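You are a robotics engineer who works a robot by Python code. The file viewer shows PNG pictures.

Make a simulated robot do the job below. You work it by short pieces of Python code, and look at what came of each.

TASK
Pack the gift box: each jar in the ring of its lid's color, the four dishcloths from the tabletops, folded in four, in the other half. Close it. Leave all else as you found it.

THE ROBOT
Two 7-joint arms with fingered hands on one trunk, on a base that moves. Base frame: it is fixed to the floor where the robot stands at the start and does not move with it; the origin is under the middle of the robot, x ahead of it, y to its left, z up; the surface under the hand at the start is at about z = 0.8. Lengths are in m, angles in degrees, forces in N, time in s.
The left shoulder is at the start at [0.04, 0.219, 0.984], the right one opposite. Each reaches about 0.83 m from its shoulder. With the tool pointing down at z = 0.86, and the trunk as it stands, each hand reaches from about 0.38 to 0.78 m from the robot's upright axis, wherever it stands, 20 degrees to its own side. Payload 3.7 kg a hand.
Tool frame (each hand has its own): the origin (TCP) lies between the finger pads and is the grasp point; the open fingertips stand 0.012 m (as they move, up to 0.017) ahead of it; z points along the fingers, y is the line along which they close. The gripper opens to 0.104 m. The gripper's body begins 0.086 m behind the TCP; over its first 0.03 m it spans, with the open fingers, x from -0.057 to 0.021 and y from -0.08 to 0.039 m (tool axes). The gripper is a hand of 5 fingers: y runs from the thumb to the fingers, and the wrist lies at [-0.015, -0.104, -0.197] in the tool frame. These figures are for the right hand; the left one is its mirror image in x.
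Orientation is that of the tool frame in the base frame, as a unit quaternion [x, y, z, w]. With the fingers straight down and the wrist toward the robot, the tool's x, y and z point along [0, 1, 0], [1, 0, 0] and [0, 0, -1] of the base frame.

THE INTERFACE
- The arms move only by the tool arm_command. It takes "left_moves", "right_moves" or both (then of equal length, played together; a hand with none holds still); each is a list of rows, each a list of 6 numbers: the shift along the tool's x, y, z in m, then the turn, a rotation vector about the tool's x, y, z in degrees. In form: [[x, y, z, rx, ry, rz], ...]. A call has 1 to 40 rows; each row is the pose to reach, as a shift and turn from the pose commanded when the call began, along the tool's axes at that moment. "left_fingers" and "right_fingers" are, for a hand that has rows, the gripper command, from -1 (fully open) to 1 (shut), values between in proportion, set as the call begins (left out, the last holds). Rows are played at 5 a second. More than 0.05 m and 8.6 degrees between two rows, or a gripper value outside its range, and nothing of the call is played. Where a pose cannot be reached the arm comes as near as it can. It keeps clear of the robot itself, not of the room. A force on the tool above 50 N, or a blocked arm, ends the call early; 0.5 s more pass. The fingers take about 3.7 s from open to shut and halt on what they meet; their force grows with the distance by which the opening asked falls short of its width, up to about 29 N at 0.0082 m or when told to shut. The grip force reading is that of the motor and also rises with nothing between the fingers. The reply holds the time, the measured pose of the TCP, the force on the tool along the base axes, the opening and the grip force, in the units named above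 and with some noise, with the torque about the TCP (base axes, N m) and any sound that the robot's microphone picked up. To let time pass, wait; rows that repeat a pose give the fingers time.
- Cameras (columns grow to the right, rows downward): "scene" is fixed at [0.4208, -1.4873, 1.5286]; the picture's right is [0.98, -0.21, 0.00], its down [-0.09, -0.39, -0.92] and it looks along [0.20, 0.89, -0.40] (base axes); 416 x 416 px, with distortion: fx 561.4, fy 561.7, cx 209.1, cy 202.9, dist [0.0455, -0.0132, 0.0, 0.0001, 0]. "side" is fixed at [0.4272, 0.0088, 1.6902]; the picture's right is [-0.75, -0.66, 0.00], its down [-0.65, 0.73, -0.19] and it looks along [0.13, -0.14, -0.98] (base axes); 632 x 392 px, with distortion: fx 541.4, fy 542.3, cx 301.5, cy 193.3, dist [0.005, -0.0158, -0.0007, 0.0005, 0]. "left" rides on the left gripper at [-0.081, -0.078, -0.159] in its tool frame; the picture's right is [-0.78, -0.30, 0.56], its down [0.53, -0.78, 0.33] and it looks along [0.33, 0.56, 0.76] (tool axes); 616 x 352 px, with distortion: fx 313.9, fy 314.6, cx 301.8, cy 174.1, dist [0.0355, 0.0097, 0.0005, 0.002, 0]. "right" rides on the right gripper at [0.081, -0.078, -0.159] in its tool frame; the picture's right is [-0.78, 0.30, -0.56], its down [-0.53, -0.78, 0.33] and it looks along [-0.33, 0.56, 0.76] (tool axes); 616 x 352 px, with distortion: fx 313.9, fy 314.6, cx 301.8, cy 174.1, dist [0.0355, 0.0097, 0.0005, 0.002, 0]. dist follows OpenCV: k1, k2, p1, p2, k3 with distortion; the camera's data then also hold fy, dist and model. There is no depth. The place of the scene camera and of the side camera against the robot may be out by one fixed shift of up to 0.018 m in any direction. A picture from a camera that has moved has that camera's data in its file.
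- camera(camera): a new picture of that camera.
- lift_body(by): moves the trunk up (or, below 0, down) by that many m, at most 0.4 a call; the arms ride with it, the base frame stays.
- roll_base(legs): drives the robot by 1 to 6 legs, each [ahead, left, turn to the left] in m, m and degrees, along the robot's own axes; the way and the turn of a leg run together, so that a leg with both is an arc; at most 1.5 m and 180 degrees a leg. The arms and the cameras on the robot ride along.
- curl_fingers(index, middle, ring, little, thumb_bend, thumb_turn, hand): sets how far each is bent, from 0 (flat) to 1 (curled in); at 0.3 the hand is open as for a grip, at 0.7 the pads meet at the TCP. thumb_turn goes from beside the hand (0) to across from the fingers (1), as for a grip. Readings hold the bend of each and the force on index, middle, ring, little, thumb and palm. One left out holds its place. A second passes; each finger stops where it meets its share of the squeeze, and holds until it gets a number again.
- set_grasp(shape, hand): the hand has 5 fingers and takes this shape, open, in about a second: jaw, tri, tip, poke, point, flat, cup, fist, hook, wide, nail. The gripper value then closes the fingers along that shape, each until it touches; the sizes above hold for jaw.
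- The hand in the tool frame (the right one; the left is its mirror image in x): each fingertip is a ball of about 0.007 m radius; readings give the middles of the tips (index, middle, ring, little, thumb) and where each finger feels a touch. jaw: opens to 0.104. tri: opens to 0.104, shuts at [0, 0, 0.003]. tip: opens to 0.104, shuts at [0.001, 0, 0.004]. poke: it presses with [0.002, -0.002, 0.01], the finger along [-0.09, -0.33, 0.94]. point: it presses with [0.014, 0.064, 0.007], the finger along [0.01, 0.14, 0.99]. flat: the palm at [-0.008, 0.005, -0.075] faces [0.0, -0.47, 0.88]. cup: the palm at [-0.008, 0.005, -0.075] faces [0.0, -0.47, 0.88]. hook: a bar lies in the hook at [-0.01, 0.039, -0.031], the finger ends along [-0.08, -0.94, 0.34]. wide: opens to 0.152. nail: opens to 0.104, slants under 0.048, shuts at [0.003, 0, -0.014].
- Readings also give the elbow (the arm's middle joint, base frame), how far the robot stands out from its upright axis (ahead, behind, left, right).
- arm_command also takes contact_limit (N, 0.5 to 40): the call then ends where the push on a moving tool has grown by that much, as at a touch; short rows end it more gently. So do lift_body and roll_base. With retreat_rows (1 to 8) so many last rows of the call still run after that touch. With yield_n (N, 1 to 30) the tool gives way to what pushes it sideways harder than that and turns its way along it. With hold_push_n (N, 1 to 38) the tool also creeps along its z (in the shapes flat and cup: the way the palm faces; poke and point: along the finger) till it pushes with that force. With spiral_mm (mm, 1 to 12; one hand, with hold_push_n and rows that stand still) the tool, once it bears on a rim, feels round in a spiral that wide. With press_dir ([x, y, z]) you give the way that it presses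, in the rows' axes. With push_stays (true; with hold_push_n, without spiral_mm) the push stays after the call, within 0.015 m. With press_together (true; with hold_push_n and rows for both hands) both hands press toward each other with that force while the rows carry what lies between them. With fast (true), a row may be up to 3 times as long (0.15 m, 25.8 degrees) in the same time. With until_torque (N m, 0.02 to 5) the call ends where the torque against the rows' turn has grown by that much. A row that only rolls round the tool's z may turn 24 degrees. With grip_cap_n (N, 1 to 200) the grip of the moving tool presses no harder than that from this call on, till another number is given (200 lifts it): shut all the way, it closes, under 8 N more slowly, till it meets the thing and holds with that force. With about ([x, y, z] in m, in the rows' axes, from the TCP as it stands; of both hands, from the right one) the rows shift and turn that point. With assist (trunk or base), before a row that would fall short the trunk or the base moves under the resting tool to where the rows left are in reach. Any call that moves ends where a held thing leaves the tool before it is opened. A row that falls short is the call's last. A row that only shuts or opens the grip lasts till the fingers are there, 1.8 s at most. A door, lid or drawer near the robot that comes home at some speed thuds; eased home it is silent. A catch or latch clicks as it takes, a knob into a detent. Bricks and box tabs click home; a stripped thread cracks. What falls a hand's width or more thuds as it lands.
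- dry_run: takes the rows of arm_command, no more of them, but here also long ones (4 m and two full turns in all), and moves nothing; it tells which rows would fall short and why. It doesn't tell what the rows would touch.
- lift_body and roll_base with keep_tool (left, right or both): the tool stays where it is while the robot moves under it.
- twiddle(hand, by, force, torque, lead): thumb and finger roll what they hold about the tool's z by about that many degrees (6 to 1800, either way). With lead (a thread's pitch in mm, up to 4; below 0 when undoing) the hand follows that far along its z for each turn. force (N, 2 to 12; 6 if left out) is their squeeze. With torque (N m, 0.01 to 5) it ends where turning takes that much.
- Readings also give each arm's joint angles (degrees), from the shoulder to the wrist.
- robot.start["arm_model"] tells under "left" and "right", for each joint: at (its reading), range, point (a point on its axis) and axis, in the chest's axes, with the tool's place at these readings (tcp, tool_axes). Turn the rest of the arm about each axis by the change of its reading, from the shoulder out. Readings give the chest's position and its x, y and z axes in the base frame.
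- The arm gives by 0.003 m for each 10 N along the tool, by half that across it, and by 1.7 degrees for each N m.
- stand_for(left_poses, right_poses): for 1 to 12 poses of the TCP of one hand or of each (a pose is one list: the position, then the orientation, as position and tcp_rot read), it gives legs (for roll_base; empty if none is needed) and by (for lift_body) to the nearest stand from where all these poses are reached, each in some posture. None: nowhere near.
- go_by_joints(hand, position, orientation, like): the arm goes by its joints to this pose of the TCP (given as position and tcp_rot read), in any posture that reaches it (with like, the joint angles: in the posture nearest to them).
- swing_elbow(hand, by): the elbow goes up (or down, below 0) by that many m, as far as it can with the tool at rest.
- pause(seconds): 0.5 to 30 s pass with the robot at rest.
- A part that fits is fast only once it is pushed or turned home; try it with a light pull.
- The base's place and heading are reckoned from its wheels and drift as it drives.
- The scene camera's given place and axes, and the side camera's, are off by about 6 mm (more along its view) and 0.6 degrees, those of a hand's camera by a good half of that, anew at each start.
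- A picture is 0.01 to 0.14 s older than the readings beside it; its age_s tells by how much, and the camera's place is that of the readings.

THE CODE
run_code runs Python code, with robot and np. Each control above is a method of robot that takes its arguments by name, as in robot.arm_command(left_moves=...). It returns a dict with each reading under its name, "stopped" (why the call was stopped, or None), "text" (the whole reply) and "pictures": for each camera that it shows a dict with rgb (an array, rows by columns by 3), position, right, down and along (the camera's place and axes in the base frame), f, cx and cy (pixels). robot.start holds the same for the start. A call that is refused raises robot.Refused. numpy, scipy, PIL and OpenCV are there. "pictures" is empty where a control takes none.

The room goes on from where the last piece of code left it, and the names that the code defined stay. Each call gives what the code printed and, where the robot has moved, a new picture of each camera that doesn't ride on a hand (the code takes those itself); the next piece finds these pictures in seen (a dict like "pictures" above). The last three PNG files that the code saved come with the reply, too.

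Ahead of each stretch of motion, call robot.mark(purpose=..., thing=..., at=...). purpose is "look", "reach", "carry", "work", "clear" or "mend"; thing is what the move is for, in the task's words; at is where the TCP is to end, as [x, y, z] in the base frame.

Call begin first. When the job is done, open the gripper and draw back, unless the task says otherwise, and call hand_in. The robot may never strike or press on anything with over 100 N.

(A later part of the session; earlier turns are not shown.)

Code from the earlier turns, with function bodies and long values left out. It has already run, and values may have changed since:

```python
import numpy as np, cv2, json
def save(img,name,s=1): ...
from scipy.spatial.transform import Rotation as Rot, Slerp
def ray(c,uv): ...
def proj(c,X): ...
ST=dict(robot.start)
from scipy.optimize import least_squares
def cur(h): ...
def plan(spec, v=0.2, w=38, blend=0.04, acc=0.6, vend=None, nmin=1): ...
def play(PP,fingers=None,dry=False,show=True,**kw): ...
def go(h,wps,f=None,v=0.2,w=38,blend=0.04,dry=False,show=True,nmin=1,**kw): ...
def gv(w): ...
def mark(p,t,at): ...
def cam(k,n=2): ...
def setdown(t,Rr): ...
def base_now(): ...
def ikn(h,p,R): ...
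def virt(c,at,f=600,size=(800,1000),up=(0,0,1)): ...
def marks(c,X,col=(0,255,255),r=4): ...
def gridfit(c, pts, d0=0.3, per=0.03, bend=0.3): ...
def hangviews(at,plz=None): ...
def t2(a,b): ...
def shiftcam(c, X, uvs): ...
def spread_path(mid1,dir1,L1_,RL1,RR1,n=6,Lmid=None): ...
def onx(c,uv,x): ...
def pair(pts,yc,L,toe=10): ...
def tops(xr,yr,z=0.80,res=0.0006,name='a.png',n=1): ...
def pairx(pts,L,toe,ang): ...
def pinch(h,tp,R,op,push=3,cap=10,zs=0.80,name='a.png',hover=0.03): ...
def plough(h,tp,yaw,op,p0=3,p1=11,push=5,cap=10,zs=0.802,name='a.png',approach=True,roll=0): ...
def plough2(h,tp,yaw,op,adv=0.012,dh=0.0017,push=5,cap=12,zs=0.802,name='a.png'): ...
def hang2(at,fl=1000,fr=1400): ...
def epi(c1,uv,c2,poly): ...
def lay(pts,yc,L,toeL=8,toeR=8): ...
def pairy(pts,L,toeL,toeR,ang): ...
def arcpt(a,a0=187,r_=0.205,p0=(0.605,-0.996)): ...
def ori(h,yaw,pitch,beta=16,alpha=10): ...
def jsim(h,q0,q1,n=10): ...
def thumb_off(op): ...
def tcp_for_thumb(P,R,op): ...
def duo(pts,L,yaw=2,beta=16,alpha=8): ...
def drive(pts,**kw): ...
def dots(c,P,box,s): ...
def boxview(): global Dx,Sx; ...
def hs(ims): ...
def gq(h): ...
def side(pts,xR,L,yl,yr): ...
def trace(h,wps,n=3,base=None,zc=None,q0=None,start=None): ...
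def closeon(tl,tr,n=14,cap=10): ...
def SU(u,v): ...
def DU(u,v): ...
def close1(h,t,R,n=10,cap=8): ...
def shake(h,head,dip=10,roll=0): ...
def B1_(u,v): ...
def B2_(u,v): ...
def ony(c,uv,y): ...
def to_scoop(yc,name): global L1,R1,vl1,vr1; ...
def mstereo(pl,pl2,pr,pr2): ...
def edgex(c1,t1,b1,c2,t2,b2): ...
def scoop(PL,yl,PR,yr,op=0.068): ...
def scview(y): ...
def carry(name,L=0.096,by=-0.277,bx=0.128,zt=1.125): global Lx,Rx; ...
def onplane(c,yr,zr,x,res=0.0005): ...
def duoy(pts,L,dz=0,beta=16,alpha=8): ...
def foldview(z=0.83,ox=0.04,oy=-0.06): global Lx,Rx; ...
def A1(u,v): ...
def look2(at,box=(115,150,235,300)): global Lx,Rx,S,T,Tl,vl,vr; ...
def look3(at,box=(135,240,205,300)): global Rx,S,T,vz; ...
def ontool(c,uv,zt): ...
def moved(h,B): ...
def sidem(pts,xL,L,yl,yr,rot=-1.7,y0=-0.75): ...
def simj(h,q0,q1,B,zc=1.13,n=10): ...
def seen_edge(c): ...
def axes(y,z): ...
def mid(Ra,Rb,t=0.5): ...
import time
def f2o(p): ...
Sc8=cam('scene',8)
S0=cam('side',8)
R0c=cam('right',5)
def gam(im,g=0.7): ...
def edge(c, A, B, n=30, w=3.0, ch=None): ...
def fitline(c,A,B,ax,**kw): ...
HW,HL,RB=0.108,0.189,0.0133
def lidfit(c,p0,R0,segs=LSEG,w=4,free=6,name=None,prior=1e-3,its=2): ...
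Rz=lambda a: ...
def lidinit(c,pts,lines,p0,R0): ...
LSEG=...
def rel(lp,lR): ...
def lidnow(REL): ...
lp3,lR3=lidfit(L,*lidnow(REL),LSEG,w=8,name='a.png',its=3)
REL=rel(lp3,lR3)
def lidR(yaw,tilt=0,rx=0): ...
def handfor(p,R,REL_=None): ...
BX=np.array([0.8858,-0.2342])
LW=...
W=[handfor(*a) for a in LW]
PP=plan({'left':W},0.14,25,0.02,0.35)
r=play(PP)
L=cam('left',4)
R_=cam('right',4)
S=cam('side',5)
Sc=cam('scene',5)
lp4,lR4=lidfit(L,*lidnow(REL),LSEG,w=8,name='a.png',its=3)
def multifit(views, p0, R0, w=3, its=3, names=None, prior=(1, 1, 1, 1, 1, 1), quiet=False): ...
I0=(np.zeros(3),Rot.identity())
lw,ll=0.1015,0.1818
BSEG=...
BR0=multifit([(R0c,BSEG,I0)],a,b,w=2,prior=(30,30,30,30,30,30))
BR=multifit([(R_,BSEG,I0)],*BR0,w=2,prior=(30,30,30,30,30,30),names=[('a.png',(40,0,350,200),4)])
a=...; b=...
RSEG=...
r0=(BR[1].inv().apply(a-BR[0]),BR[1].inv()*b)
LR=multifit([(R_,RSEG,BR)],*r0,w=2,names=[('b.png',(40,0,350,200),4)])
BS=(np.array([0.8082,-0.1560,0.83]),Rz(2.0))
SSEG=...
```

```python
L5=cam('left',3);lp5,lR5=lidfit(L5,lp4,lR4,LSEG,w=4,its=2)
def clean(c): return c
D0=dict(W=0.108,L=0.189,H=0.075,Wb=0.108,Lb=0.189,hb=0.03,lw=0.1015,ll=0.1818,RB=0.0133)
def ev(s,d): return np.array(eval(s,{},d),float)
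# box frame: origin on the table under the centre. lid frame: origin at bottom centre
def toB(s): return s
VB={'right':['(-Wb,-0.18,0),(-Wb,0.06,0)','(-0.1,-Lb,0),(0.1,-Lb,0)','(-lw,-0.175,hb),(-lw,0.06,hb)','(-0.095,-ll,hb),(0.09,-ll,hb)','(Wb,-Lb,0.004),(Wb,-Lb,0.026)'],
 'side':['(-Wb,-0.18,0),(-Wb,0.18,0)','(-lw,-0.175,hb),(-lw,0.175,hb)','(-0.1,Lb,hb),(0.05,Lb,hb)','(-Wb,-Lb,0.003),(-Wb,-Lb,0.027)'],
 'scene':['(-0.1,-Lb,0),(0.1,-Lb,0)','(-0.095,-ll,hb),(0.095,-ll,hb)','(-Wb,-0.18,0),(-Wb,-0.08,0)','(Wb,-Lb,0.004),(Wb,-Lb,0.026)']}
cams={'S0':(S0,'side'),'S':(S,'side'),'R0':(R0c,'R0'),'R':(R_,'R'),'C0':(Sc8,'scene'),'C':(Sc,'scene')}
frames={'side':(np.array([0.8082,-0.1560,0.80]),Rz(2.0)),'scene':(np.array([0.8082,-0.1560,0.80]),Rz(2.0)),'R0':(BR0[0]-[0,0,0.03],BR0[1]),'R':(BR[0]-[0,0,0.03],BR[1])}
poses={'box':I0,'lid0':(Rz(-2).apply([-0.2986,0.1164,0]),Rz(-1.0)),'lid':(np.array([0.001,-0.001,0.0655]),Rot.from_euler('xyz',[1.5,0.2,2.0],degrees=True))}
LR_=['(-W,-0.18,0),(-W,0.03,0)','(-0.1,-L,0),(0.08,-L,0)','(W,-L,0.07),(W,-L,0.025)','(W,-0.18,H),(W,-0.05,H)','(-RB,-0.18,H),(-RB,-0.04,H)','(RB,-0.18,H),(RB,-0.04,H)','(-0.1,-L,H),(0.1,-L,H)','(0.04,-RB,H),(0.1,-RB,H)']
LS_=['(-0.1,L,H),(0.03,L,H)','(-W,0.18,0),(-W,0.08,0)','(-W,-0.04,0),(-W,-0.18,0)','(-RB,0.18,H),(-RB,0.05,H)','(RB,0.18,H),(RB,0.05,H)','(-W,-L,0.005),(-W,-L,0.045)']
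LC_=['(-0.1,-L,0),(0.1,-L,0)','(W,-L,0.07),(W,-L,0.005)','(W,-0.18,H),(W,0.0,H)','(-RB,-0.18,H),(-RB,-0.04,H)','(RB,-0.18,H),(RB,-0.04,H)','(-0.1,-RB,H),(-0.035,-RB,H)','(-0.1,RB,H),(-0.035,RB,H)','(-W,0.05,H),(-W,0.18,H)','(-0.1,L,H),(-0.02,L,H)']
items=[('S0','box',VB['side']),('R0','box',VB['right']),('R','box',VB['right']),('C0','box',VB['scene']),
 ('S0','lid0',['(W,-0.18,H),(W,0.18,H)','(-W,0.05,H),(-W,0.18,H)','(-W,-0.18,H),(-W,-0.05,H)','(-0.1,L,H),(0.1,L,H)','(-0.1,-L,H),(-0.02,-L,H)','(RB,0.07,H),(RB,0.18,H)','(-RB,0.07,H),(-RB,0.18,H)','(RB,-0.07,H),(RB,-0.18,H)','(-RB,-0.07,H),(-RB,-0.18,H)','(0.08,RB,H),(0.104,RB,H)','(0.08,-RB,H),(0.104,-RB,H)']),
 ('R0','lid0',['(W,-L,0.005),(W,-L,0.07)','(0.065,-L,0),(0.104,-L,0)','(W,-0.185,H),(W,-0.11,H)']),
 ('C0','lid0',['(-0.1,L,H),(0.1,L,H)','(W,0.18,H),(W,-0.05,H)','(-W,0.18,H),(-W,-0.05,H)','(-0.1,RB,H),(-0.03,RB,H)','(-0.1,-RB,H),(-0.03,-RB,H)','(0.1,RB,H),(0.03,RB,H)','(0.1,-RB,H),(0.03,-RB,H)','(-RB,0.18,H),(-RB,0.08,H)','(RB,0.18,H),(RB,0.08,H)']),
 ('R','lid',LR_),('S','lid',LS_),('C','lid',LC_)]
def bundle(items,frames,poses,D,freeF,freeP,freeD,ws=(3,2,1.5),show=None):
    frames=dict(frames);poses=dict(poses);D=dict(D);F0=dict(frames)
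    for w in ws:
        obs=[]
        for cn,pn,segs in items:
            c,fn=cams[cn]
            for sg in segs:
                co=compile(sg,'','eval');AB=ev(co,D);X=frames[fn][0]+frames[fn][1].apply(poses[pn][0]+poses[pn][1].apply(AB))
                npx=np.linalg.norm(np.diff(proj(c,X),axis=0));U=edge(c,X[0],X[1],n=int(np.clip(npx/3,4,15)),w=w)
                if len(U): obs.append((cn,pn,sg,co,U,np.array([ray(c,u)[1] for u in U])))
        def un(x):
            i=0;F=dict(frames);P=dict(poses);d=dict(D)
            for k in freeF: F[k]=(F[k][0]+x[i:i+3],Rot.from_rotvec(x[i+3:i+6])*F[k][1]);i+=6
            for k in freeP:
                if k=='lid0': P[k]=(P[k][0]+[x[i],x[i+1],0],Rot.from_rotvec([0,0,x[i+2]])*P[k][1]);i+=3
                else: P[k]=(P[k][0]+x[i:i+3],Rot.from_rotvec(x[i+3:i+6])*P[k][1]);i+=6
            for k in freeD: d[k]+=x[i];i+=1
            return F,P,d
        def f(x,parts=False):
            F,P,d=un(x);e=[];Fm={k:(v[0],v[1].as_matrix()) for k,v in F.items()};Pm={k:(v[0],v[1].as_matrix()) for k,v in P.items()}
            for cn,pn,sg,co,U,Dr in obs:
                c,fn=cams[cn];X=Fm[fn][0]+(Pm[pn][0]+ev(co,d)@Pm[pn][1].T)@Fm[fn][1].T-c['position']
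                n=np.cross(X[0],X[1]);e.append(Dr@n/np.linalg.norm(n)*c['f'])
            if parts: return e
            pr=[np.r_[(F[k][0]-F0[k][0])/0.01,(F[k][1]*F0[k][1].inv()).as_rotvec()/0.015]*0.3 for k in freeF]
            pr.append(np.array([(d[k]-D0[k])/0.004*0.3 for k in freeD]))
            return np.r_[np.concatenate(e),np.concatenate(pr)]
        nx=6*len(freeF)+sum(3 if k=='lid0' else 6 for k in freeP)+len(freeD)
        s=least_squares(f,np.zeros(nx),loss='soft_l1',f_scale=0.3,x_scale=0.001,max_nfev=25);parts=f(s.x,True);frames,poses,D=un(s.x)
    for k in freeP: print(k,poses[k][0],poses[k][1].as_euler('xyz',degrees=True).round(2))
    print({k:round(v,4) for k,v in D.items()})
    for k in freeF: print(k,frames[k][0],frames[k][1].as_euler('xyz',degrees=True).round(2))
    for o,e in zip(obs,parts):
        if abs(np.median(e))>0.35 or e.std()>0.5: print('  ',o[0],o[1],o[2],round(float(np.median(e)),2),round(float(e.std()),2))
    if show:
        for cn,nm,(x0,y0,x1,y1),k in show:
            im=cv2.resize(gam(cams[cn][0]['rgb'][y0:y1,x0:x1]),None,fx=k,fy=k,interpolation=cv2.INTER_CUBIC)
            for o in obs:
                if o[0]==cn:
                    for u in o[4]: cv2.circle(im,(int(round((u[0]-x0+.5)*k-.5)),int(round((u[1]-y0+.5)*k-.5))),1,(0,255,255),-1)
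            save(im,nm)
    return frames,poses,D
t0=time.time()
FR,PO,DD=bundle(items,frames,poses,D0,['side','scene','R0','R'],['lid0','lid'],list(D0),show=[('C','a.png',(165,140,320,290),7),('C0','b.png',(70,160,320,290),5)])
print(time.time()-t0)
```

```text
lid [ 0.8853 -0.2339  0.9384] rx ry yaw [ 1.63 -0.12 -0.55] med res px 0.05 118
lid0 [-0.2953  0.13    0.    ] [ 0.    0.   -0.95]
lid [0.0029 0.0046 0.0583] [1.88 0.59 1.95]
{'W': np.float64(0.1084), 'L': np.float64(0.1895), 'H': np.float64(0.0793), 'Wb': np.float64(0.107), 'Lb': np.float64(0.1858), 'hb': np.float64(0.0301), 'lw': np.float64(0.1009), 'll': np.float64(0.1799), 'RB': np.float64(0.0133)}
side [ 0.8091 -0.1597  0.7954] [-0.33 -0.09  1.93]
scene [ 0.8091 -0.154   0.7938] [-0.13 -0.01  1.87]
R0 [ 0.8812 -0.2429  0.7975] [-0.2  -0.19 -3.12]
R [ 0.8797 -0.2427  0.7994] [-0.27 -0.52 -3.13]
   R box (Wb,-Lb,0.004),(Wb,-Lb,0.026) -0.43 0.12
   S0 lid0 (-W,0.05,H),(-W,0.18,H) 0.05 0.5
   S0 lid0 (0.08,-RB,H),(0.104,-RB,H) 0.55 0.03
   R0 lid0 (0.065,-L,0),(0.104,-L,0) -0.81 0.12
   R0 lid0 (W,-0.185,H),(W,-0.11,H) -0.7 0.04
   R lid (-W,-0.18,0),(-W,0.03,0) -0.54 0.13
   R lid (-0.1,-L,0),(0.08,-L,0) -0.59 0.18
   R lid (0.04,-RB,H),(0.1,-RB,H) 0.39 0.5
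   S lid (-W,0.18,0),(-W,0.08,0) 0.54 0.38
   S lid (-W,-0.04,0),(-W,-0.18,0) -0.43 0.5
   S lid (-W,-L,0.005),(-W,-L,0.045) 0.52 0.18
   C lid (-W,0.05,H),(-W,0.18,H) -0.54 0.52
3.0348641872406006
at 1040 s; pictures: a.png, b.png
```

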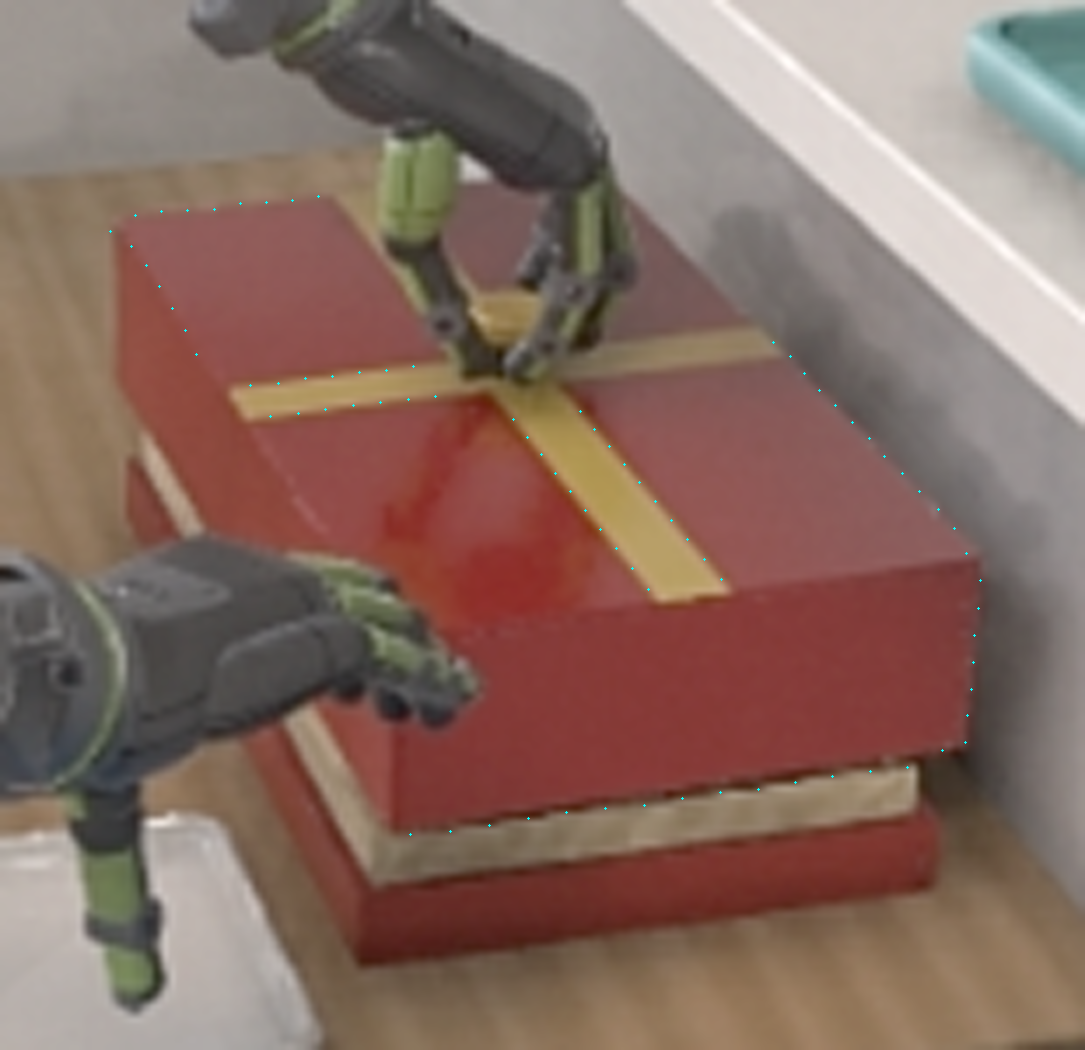

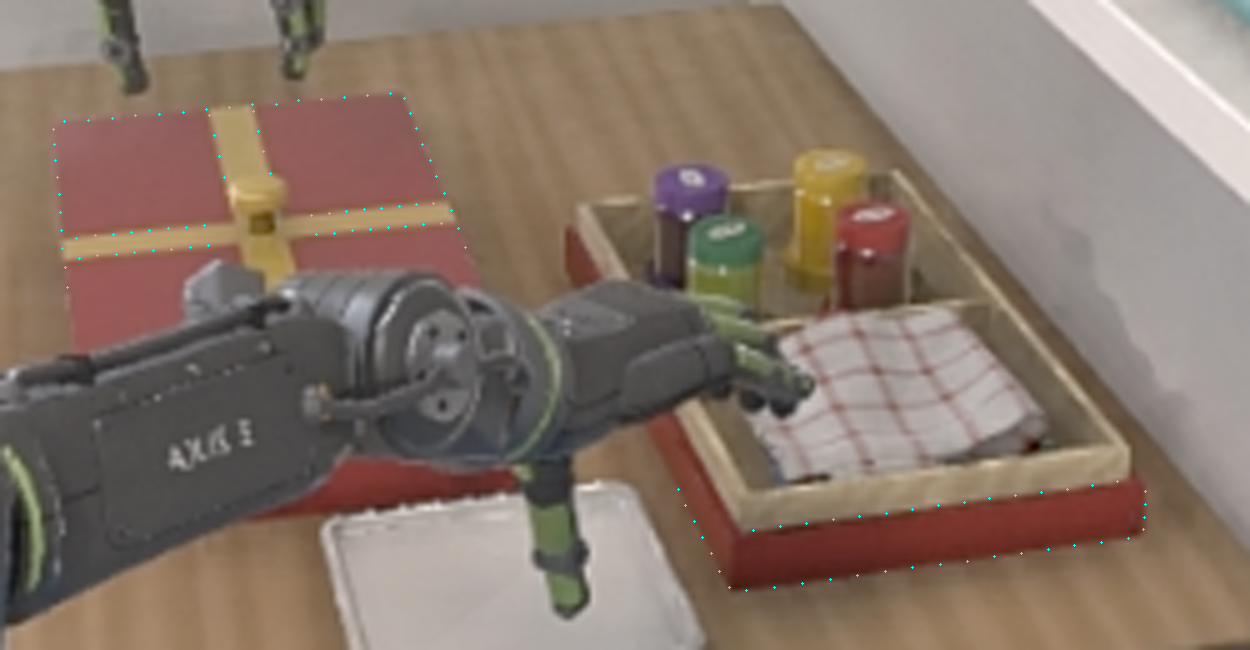

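```python
D0.update(hl=0.05,t=0.005,H=0.079,lwt=0.1005,llt=0.181)
D1=dict(D0)
sideB=['(-Wb,-0.18,0),(-Wb,0.18,0)','(-lw,-0.175,hb),(-lw,0.175,hb)','(-Wb,-Lb,0.003),(-Wb,-Lb,0.027)','(-0.09,llt,hl),(0.05,llt,hl)','(-0.09,llt-t,hl),(0.05,llt-t,hl)','(-lwt+t,0.17,hl),(-lwt+t,0.02,hl)','(-lwt+t,-0.17,hl),(-lwt+t,-0.02,hl)','(-0.09,-llt,hl),(-0.05,-llt,hl)','(-0.09,-llt+t,hl),(-0.05,-llt+t,hl)','(-lw,-ll,hb+0.003),(-lw,-ll,hl-0.005)']
rightB0=VB['right']+['(-0.085,-llt+t,hl),(-0.02,-llt+t,hl)','(lwt,-0.17,hl),(lwt,-0.02,hl)','(-lwt+t,-0.17,hl),(-lwt+t,0.03,hl)']
sceneB=VB['scene']+['(lwt,-0.15,hl),(lwt,0.17,hl)','(-lwt,0.17,hl),(-lwt,0.06,hl)'][:1]+['(-0.095,llt,hl),(-0.06,llt,hl)','(-Wb,Lb,0.003),(-Wb,Lb,0.027)','(-0.09,-llt+t,hl),(0.09,-llt+t,hl)']
items2=[('S0','box',sideB),('R0','box',rightB0),('R','box',VB['right']),('C0','box',sceneB)]+items[4:]
fr=dict(frames);fr['side']=(frames['side'][0]-[0,0,0.004],frames['side'][1]);fr['scene']=(FR['scene'][0]+[0,0.002,0],FR['scene'][1])
po=dict(poses);po['lid']=(np.array([0.002,0.002,0.059]),PO['lid'][1])
FR,PO,DD=bundle(items2,fr,po,D1,['side','scene','R0','R'],['lid0','lid'],list(D0),ws=(2,1.5,1.5),show=[('S0','a.png',(80,0,340,210),5),('C0','b.png',(170,180,320,290),7),('R0','c.png',(40,0,350,200),4)])
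```

```text
lid0 [-0.2953  0.1273  0.    ] [ 0.    0.   -0.97]
lid [0.0032 0.0018 0.0578] [1.89 0.6  1.84]
{'W': np.float64(0.1084), 'L': np.float64(0.1898), 'H': np.float64(0.0795), 'Wb': np.float64(0.1068), 'Lb': np.float64(0.1893), 'hb': np.float64(0.0296), 'lw': np.float64(0.1002), 'll': np.float64(0.1827), 'RB': np.float64(0.0134), 'hl': np.float64(0.0479), 't': np.float64(0.0061), 'lwt': np.float64(0.1002), 'llt': np.float64(0.1829)}
side [ 0.8091 -0.1569  0.7937] [-0.21 -0.01  1.95]
scene [ 0.8089 -0.1513  0.794 ] [-0.25 -0.06  1.85]
R0 [ 0.8817 -0.2383  0.7956] [-0.16  0.42 -2.98]
R [ 0.8792 -0.2396  0.7999] [-0.26 -0.49 -3.09]
   R0 box (Wb,-Lb,0.004),(Wb,-Lb,0.026) 0.68 0.14
   R box (Wb,-Lb,0.004),(Wb,-Lb,0.026) -0.44 0.12
   C0 box (-0.095,llt,hl),(-0.06,llt,hl) 0.6 0.58
   C0 box (-Wb,Lb,0.003),(-Wb,Lb,0.027) -0.58 0.04
   S0 lid0 (0.08,-RB,H),(0.104,-RB,H) 0.47 0.03
   R0 lid0 (W,-0.185,H),(W,-0.11,H) -0.7 0.04
   R lid (-W,-0.18,0),(-W,0.03,0) -0.43 0.2
   R lid (-0.1,-L,0),(0.08,-L,0) -0.58 0.2
   R lid (W,-L,0.07),(W,-L,0.025) -0.5 0.22
   R lid (-0.1,-L,H),(0.1,-L,H) 0.44 0.48
   R lid (0.04,-RB,H),(0.1,-RB,H) 0.51 0.53
   S lid (-W,0.18,0),(-W,0.08,0) 0.64 0.35
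   S lid (-W,-0.04,0),(-W,-0.18,0) -0.38 0.73
   S lid (-W,-L,0.005),(-W,-L,0.045) 0.65 0.48
   C lid (-W,0.05,H),(-W,0.18,H) -0.57 0.48
at 1040 s; pictures: a.png, b.png, c.png
```

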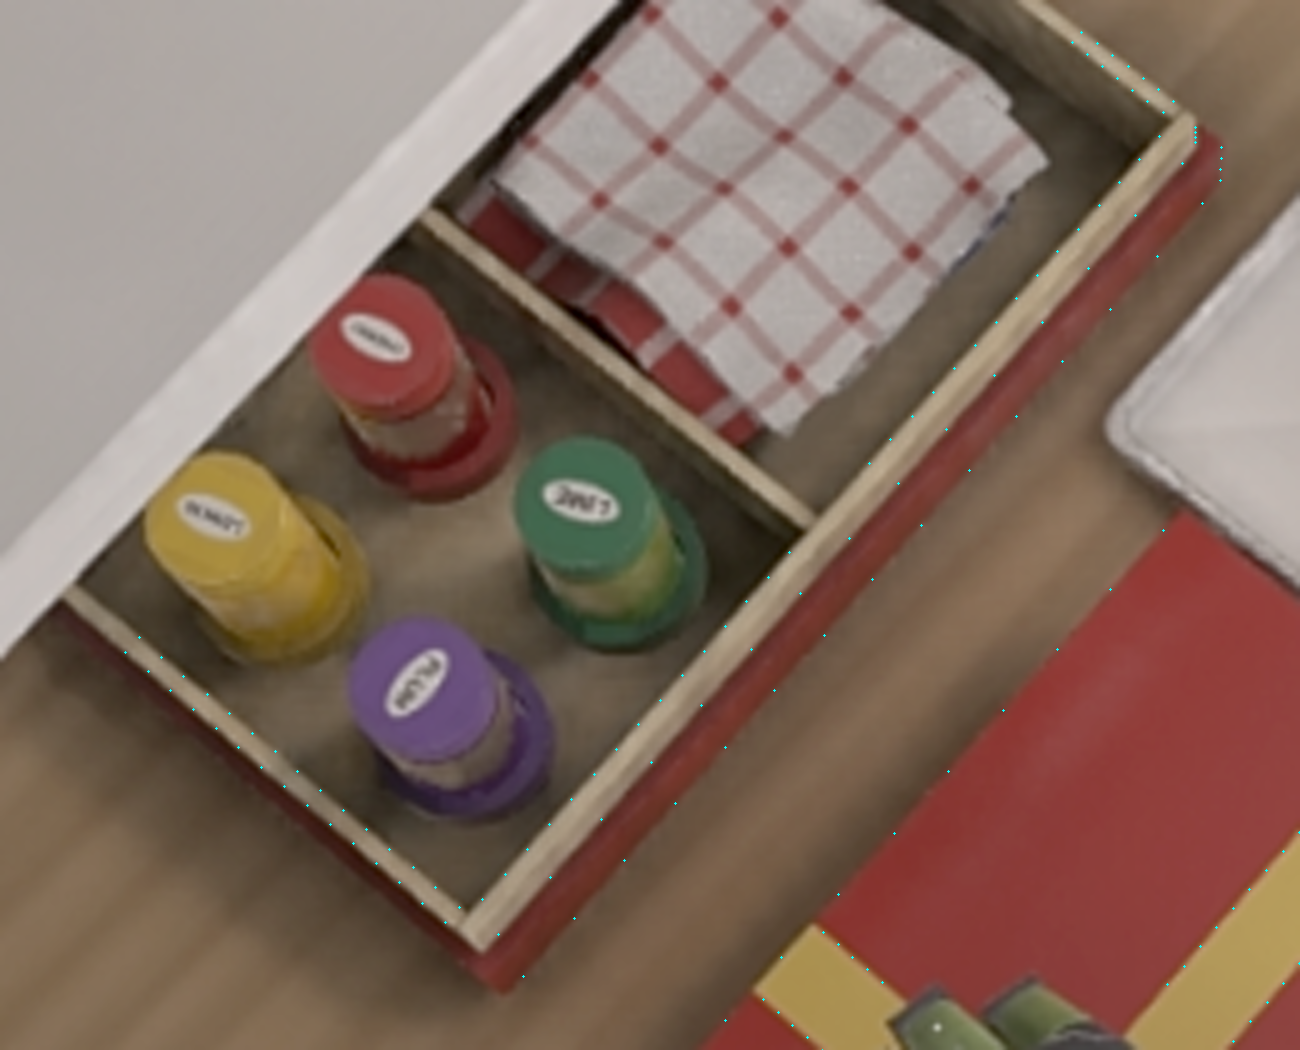

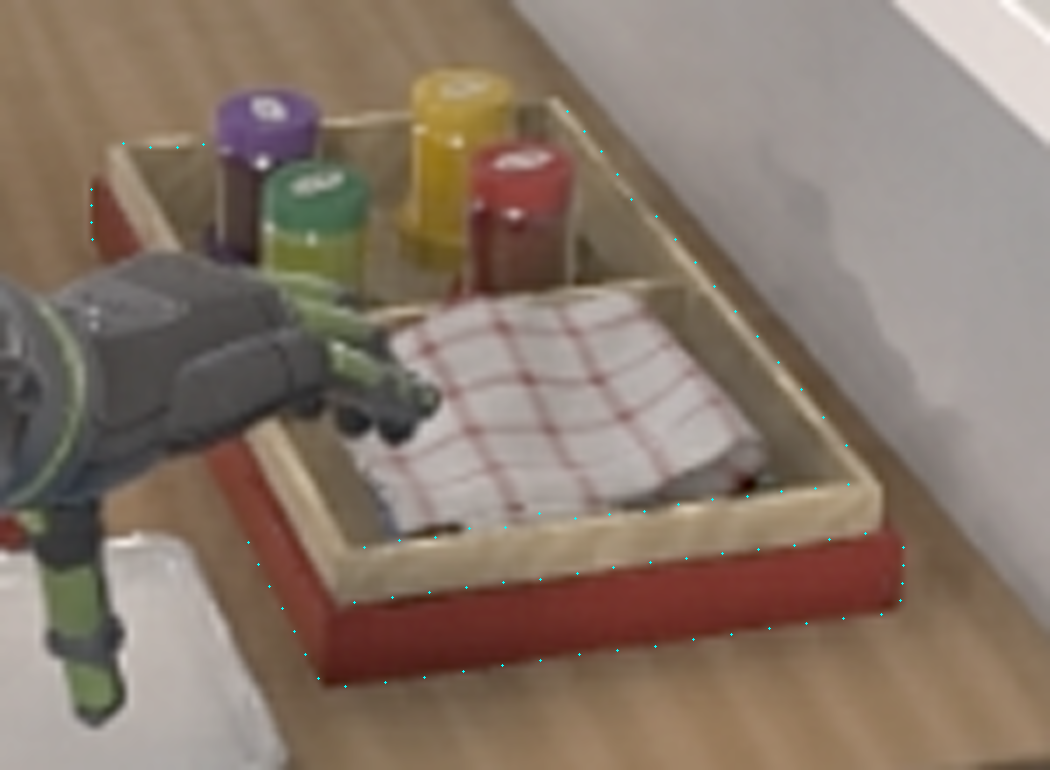

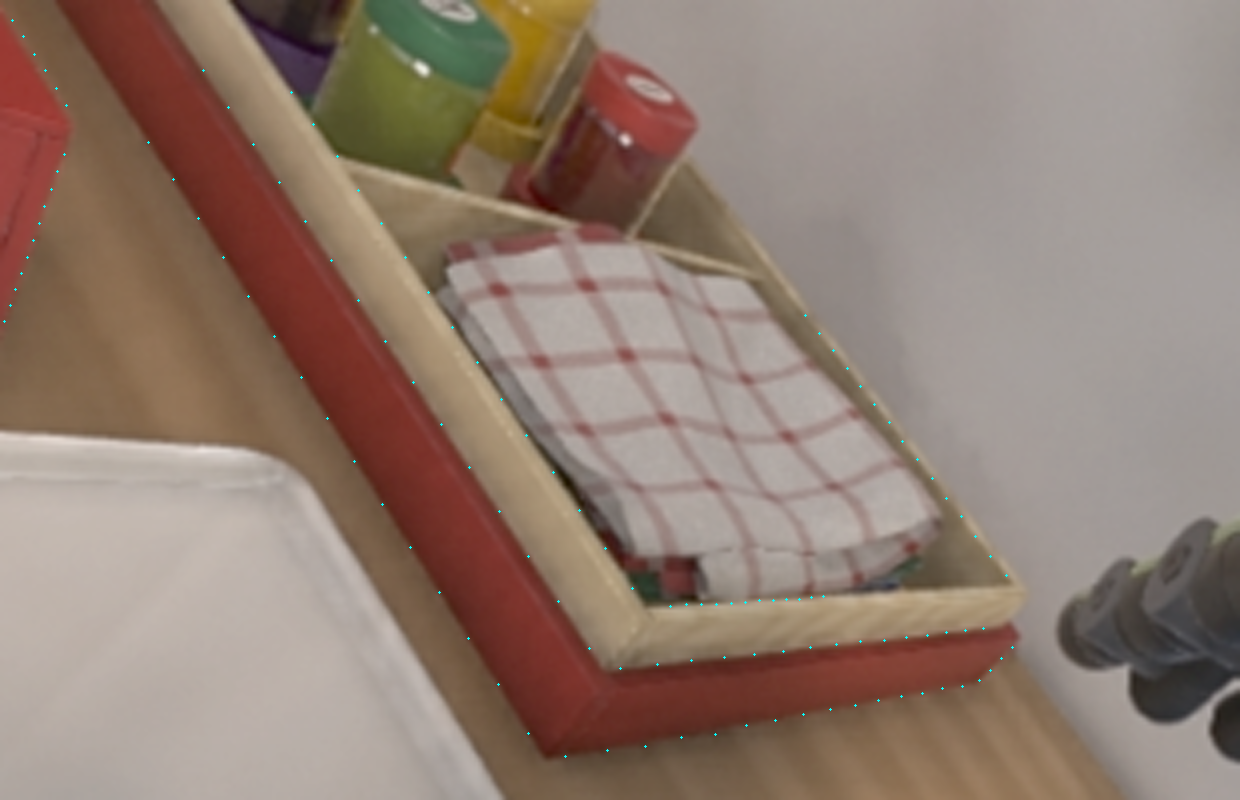

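```python
RB_=Rz(-2.6)
def correct(dp,eul,lp_,lR_):
    p,R=cur('left');piv=lp_+lR_.apply([0,0,-0.079]);dR=RB_*Rot.from_euler('xyz',eul,degrees=True).inv()*RB_.inv()
    return piv+dR.apply(p-piv)+RB_.apply(dp),dR*R
REL=rel(lp5,lR5)
W=[correct([-0.0025,-0.002,-0.004],[1.8,0.45,1.9],lp5,lR5)];print(W[0][0])
r=go('left',W,dry=True,v=0.03,w=4,nmin=4);assert 'every row' in r['text']
mark('carry','box lid',W[0][0])
r=go('left',W,v=0.03,w=4,nmin=4)
def look(guess,show=True):
    global L,R_,S,Sc,lpn,lRn
    L=cam('left',3);R_=cam('right',4);S=cam('side',6);Sc=cam('scene',6)
    lpn,lRn=lidfit(L,*lidnow(REL),LSEG,w=6,its=3)
    cams.update(S=(S,'side'),R=(R_,'R'),C=(Sc,'scene'))
    po=dict(PO);po['lid']=guess
    return bundle([('R','box',VB['right']),('R','lid',LR_),('S','lid',LS_),('C','lid',LC_)],FR,po,DD,['R'],['lid'],[],ws=(2.5,1.5,1.5),show=[('R','a.png',(40,0,350,200),4),('S','b.png',(80,0,340,210),4),('C','c.png',(165,140,320,290),6)] if show else None)
F1,P1,_=look((np.array([0,0,0.054]),Rot.identity()))
```

```text
[ 0.8741 -0.2409  0.9459]
4 every row is in reach
left fingertips at the last pose, as now bent (base frame): [[0.879, -0.25, 0.944], [0.892, -0.237, 0.944], [0.892, -0.219, 0.948], [0.9, -0.207, 0.96], [0.866, -0.238, 0.945]]
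t 1041.1 stopped: None base [0.1518, -0.3219, -2.2] chest z 1.1276
  left [ 0.8742 -0.2409  0.9455] yaw -21.6 z [ 0.05  0.   -1.  ] F [-1.2, -2.1, -4.8] w 0.0139 gf 19.2 [6.3, 11.3, 5.0, 0.1, 27.2, 0.1] 
     q [97.4, 16.4, -105.5, 49.0, 92.3, -45.9, 16.5] elb [0.513, -0.0441, 1.1621]
  >> left joints allow a turn about the tool's z of: [30.0, -60.0]
  >> stops so far: 1
lid [ 0.8818 -0.2327  0.9337] rx ry yaw [ 0.66 -0.24 -2.05] med res px 0.06 118
lid [0.0002 0.0011 0.0553] [0.96 0.3  0.38]
{'W': np.float64(0.1084), 'L': np.float64(0.1898), 'H': np.float64(0.0795), 'Wb': np.float64(0.1068), 'Lb': np.float64(0.1893), 'hb': np.float64(0.0296), 'lw': np.float64(0.1002), 'll': np.float64(0.1827), 'RB': np.float64(0.0134), 'hl': np.float64(0.0479), 't': np.float64(0.0061), 'lwt': np.float64(0.1002), 'llt': np.float64(0.1829)}
R [ 0.8803 -0.2386  0.798 ] [-0.33 -0.11 -2.91]
   R lid (-0.1,-L,0),(0.08,-L,0) -1.13 0.15
   C lid (-W,0.05,H),(-W,0.18,H) -0.5 0.45
at 1041 s; pictures: scene, side, a.png, b.png, c.png
```

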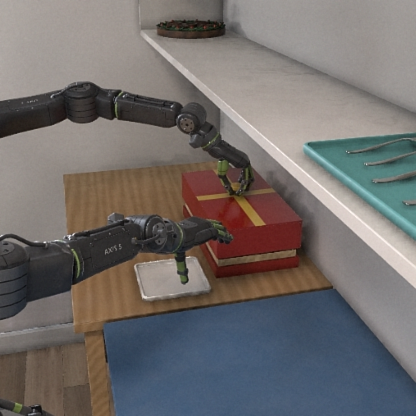

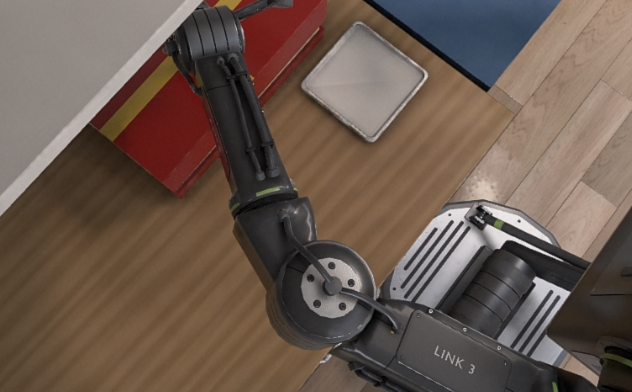

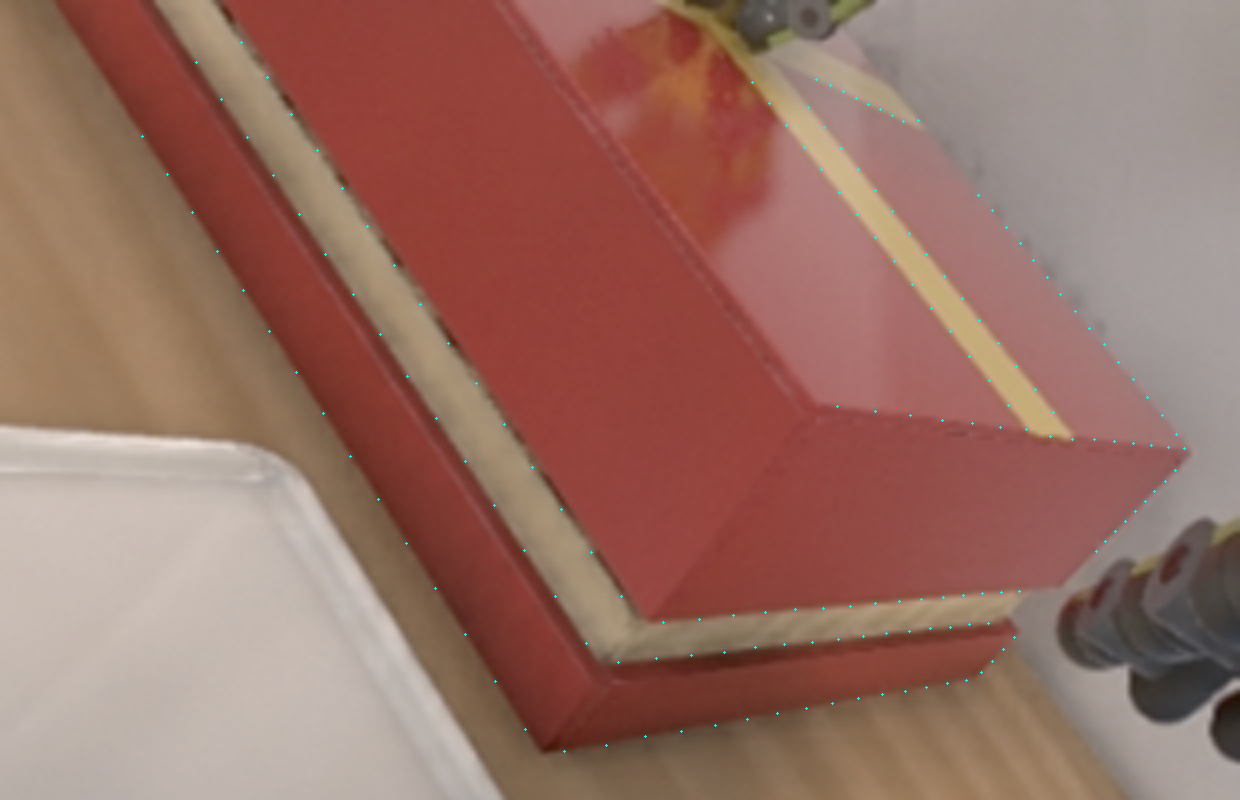

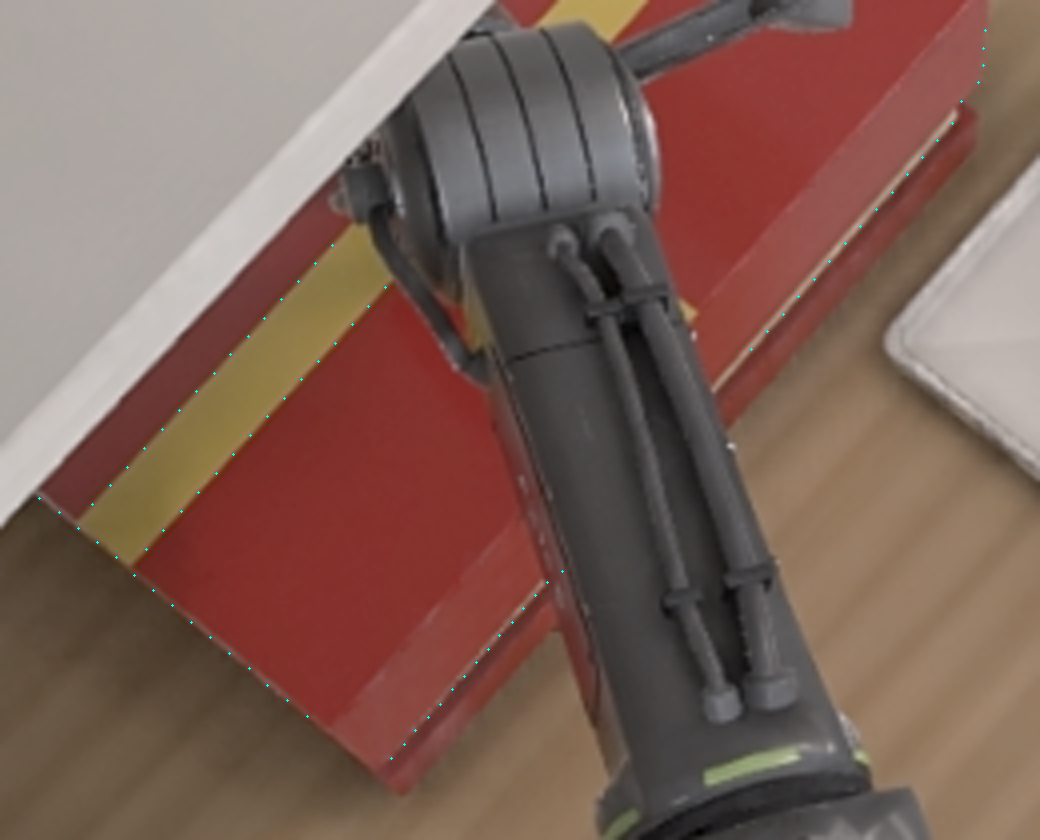

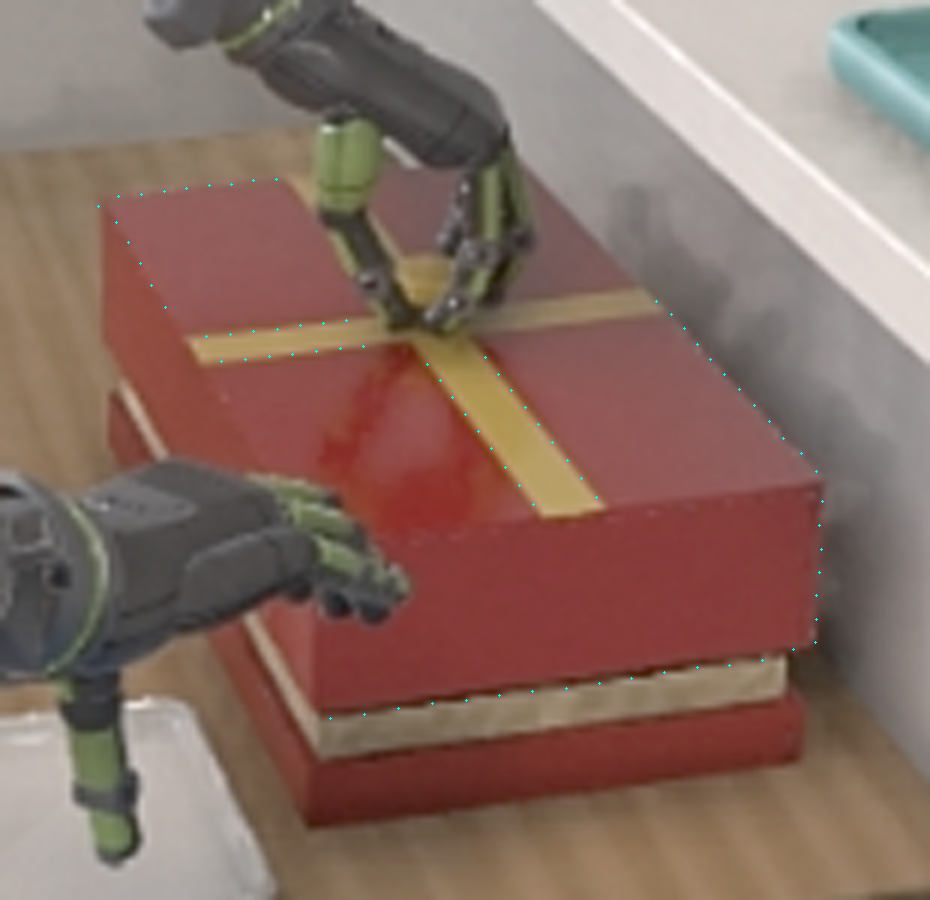

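```python
REL=rel(lpn,lRn)
p1,R1=correct([-0.0004,-0.0011,-0.003],[1.05,0.25,0.55],lpn,lRn)
W=[(p1,R1),(p1+[0,0,-0.026],R1)]
r=go('left',W,dry=True,v=0.016,w=2.5,blend=0.002);assert 'every row' in r['text']
mark('carry','box lid',W[-1][0])
z0=ST['left_position'][2]
r=go('left',W,v=0.016,w=2.5,blend=0.002,contact_limit=4)
dz=ST['left_position'][2]-z0;print(dz,r['left_moment'],r['left_touch'])
F1,P1,_=look((np.array([0,0,0.0553+dz]),Rot.identity()))
```

```text
11 every row is in reach
left fingertips at the last pose, as now bent (base frame): [[0.879, -0.249, 0.915], [0.891, -0.236, 0.915], [0.892, -0.219, 0.919], [0.899, -0.206, 0.93], [0.865, -0.237, 0.916]]
t 1043.6 stopped: None base [0.1518, -0.3219, -2.2] chest z 1.1276
  left [ 0.8736 -0.2405  0.9199] yaw -22.1 z [ 0.06 -0.02 -1.  ] F [1.4, -0.4, -0.6] w 0.0139 gf 19.6 [5.5, 11.6, 4.9, 0.0, 27.9, 0.0] 
     q [94.5, 17.5, -105.1, 50.1, 90.9, -42.6, 16.8] elb [0.5129, -0.0382, 1.147]
  >> left joints allow a turn about the tool's z of: [30.0, -70.0]
  >> stops so far: 1
-0.025599999999999956 [-0.07, 0.12, -0.06] [[-0.0025, 0.0126, -0.0075], [0.0107, 0.0117, 0.0019], [0.0257, 0.0111, -0.0073], None, [-0.0009, -0.0105, -0.0008]]
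lid [ 0.8815 -0.2318  0.9077] rx ry yaw [-0.05 -0.86 -2.33] med res px 0.05 121
lid [-0.0002 -0.0005  0.0307] [-0.05 -0.63  0.11]
{'W': np.float64(0.1084), 'L': np.float64(0.1898), 'H': np.float64(0.0795), 'Wb': np.float64(0.1068), 'Lb': np.float64(0.1893), 'hb': np.float64(0.0296), 'lw': np.float64(0.1002), 'll': np.float64(0.1827), 'RB': np.float64(0.0134), 'hl': np.float64(0.0479), 't': np.float64(0.0061), 'lwt': np.float64(0.1002), 'llt': np.float64(0.1829)}
R [ 0.8828 -0.2365  0.7952] [-0.01  0.17 -2.86]
   R box (-lw,-0.175,hb),(-lw,0.06,hb) -0.91 0.76
   R box (-0.095,-ll,hb),(0.09,-ll,hb) 0.83 1.15
   R box (Wb,-Lb,0.004),(Wb,-Lb,0.026) 0.94 0.98
   R lid (-0.1,-L,0),(0.08,-L,0) -0.87 0.25
   R lid (-0.1,-L,H),(0.1,-L,H) 0.18 0.57
   S lid (-W,0.18,0),(-W,0.08,0) 1.38 0.96
   S lid (-W,-0.04,0),(-W,-0.18,0) -0.14 0.56
   C lid (W,-0.18,H),(W,0.0,H) -0.85 0.13
   C lid (-RB,-0.18,H),(-RB,-0.04,H) -0.51 0.06
   C lid (RB,-0.18,H),(RB,-0.04,H) -0.6 0.04
   C lid (-0.1,-RB,H),(-0.035,-RB,H) 0.62 0.08
   C lid (-0.1,RB,H),(-0.035,RB,H) 0.38 0.04
at 1044 s; pictures: scene, side, a.png, b.png, c.png
```

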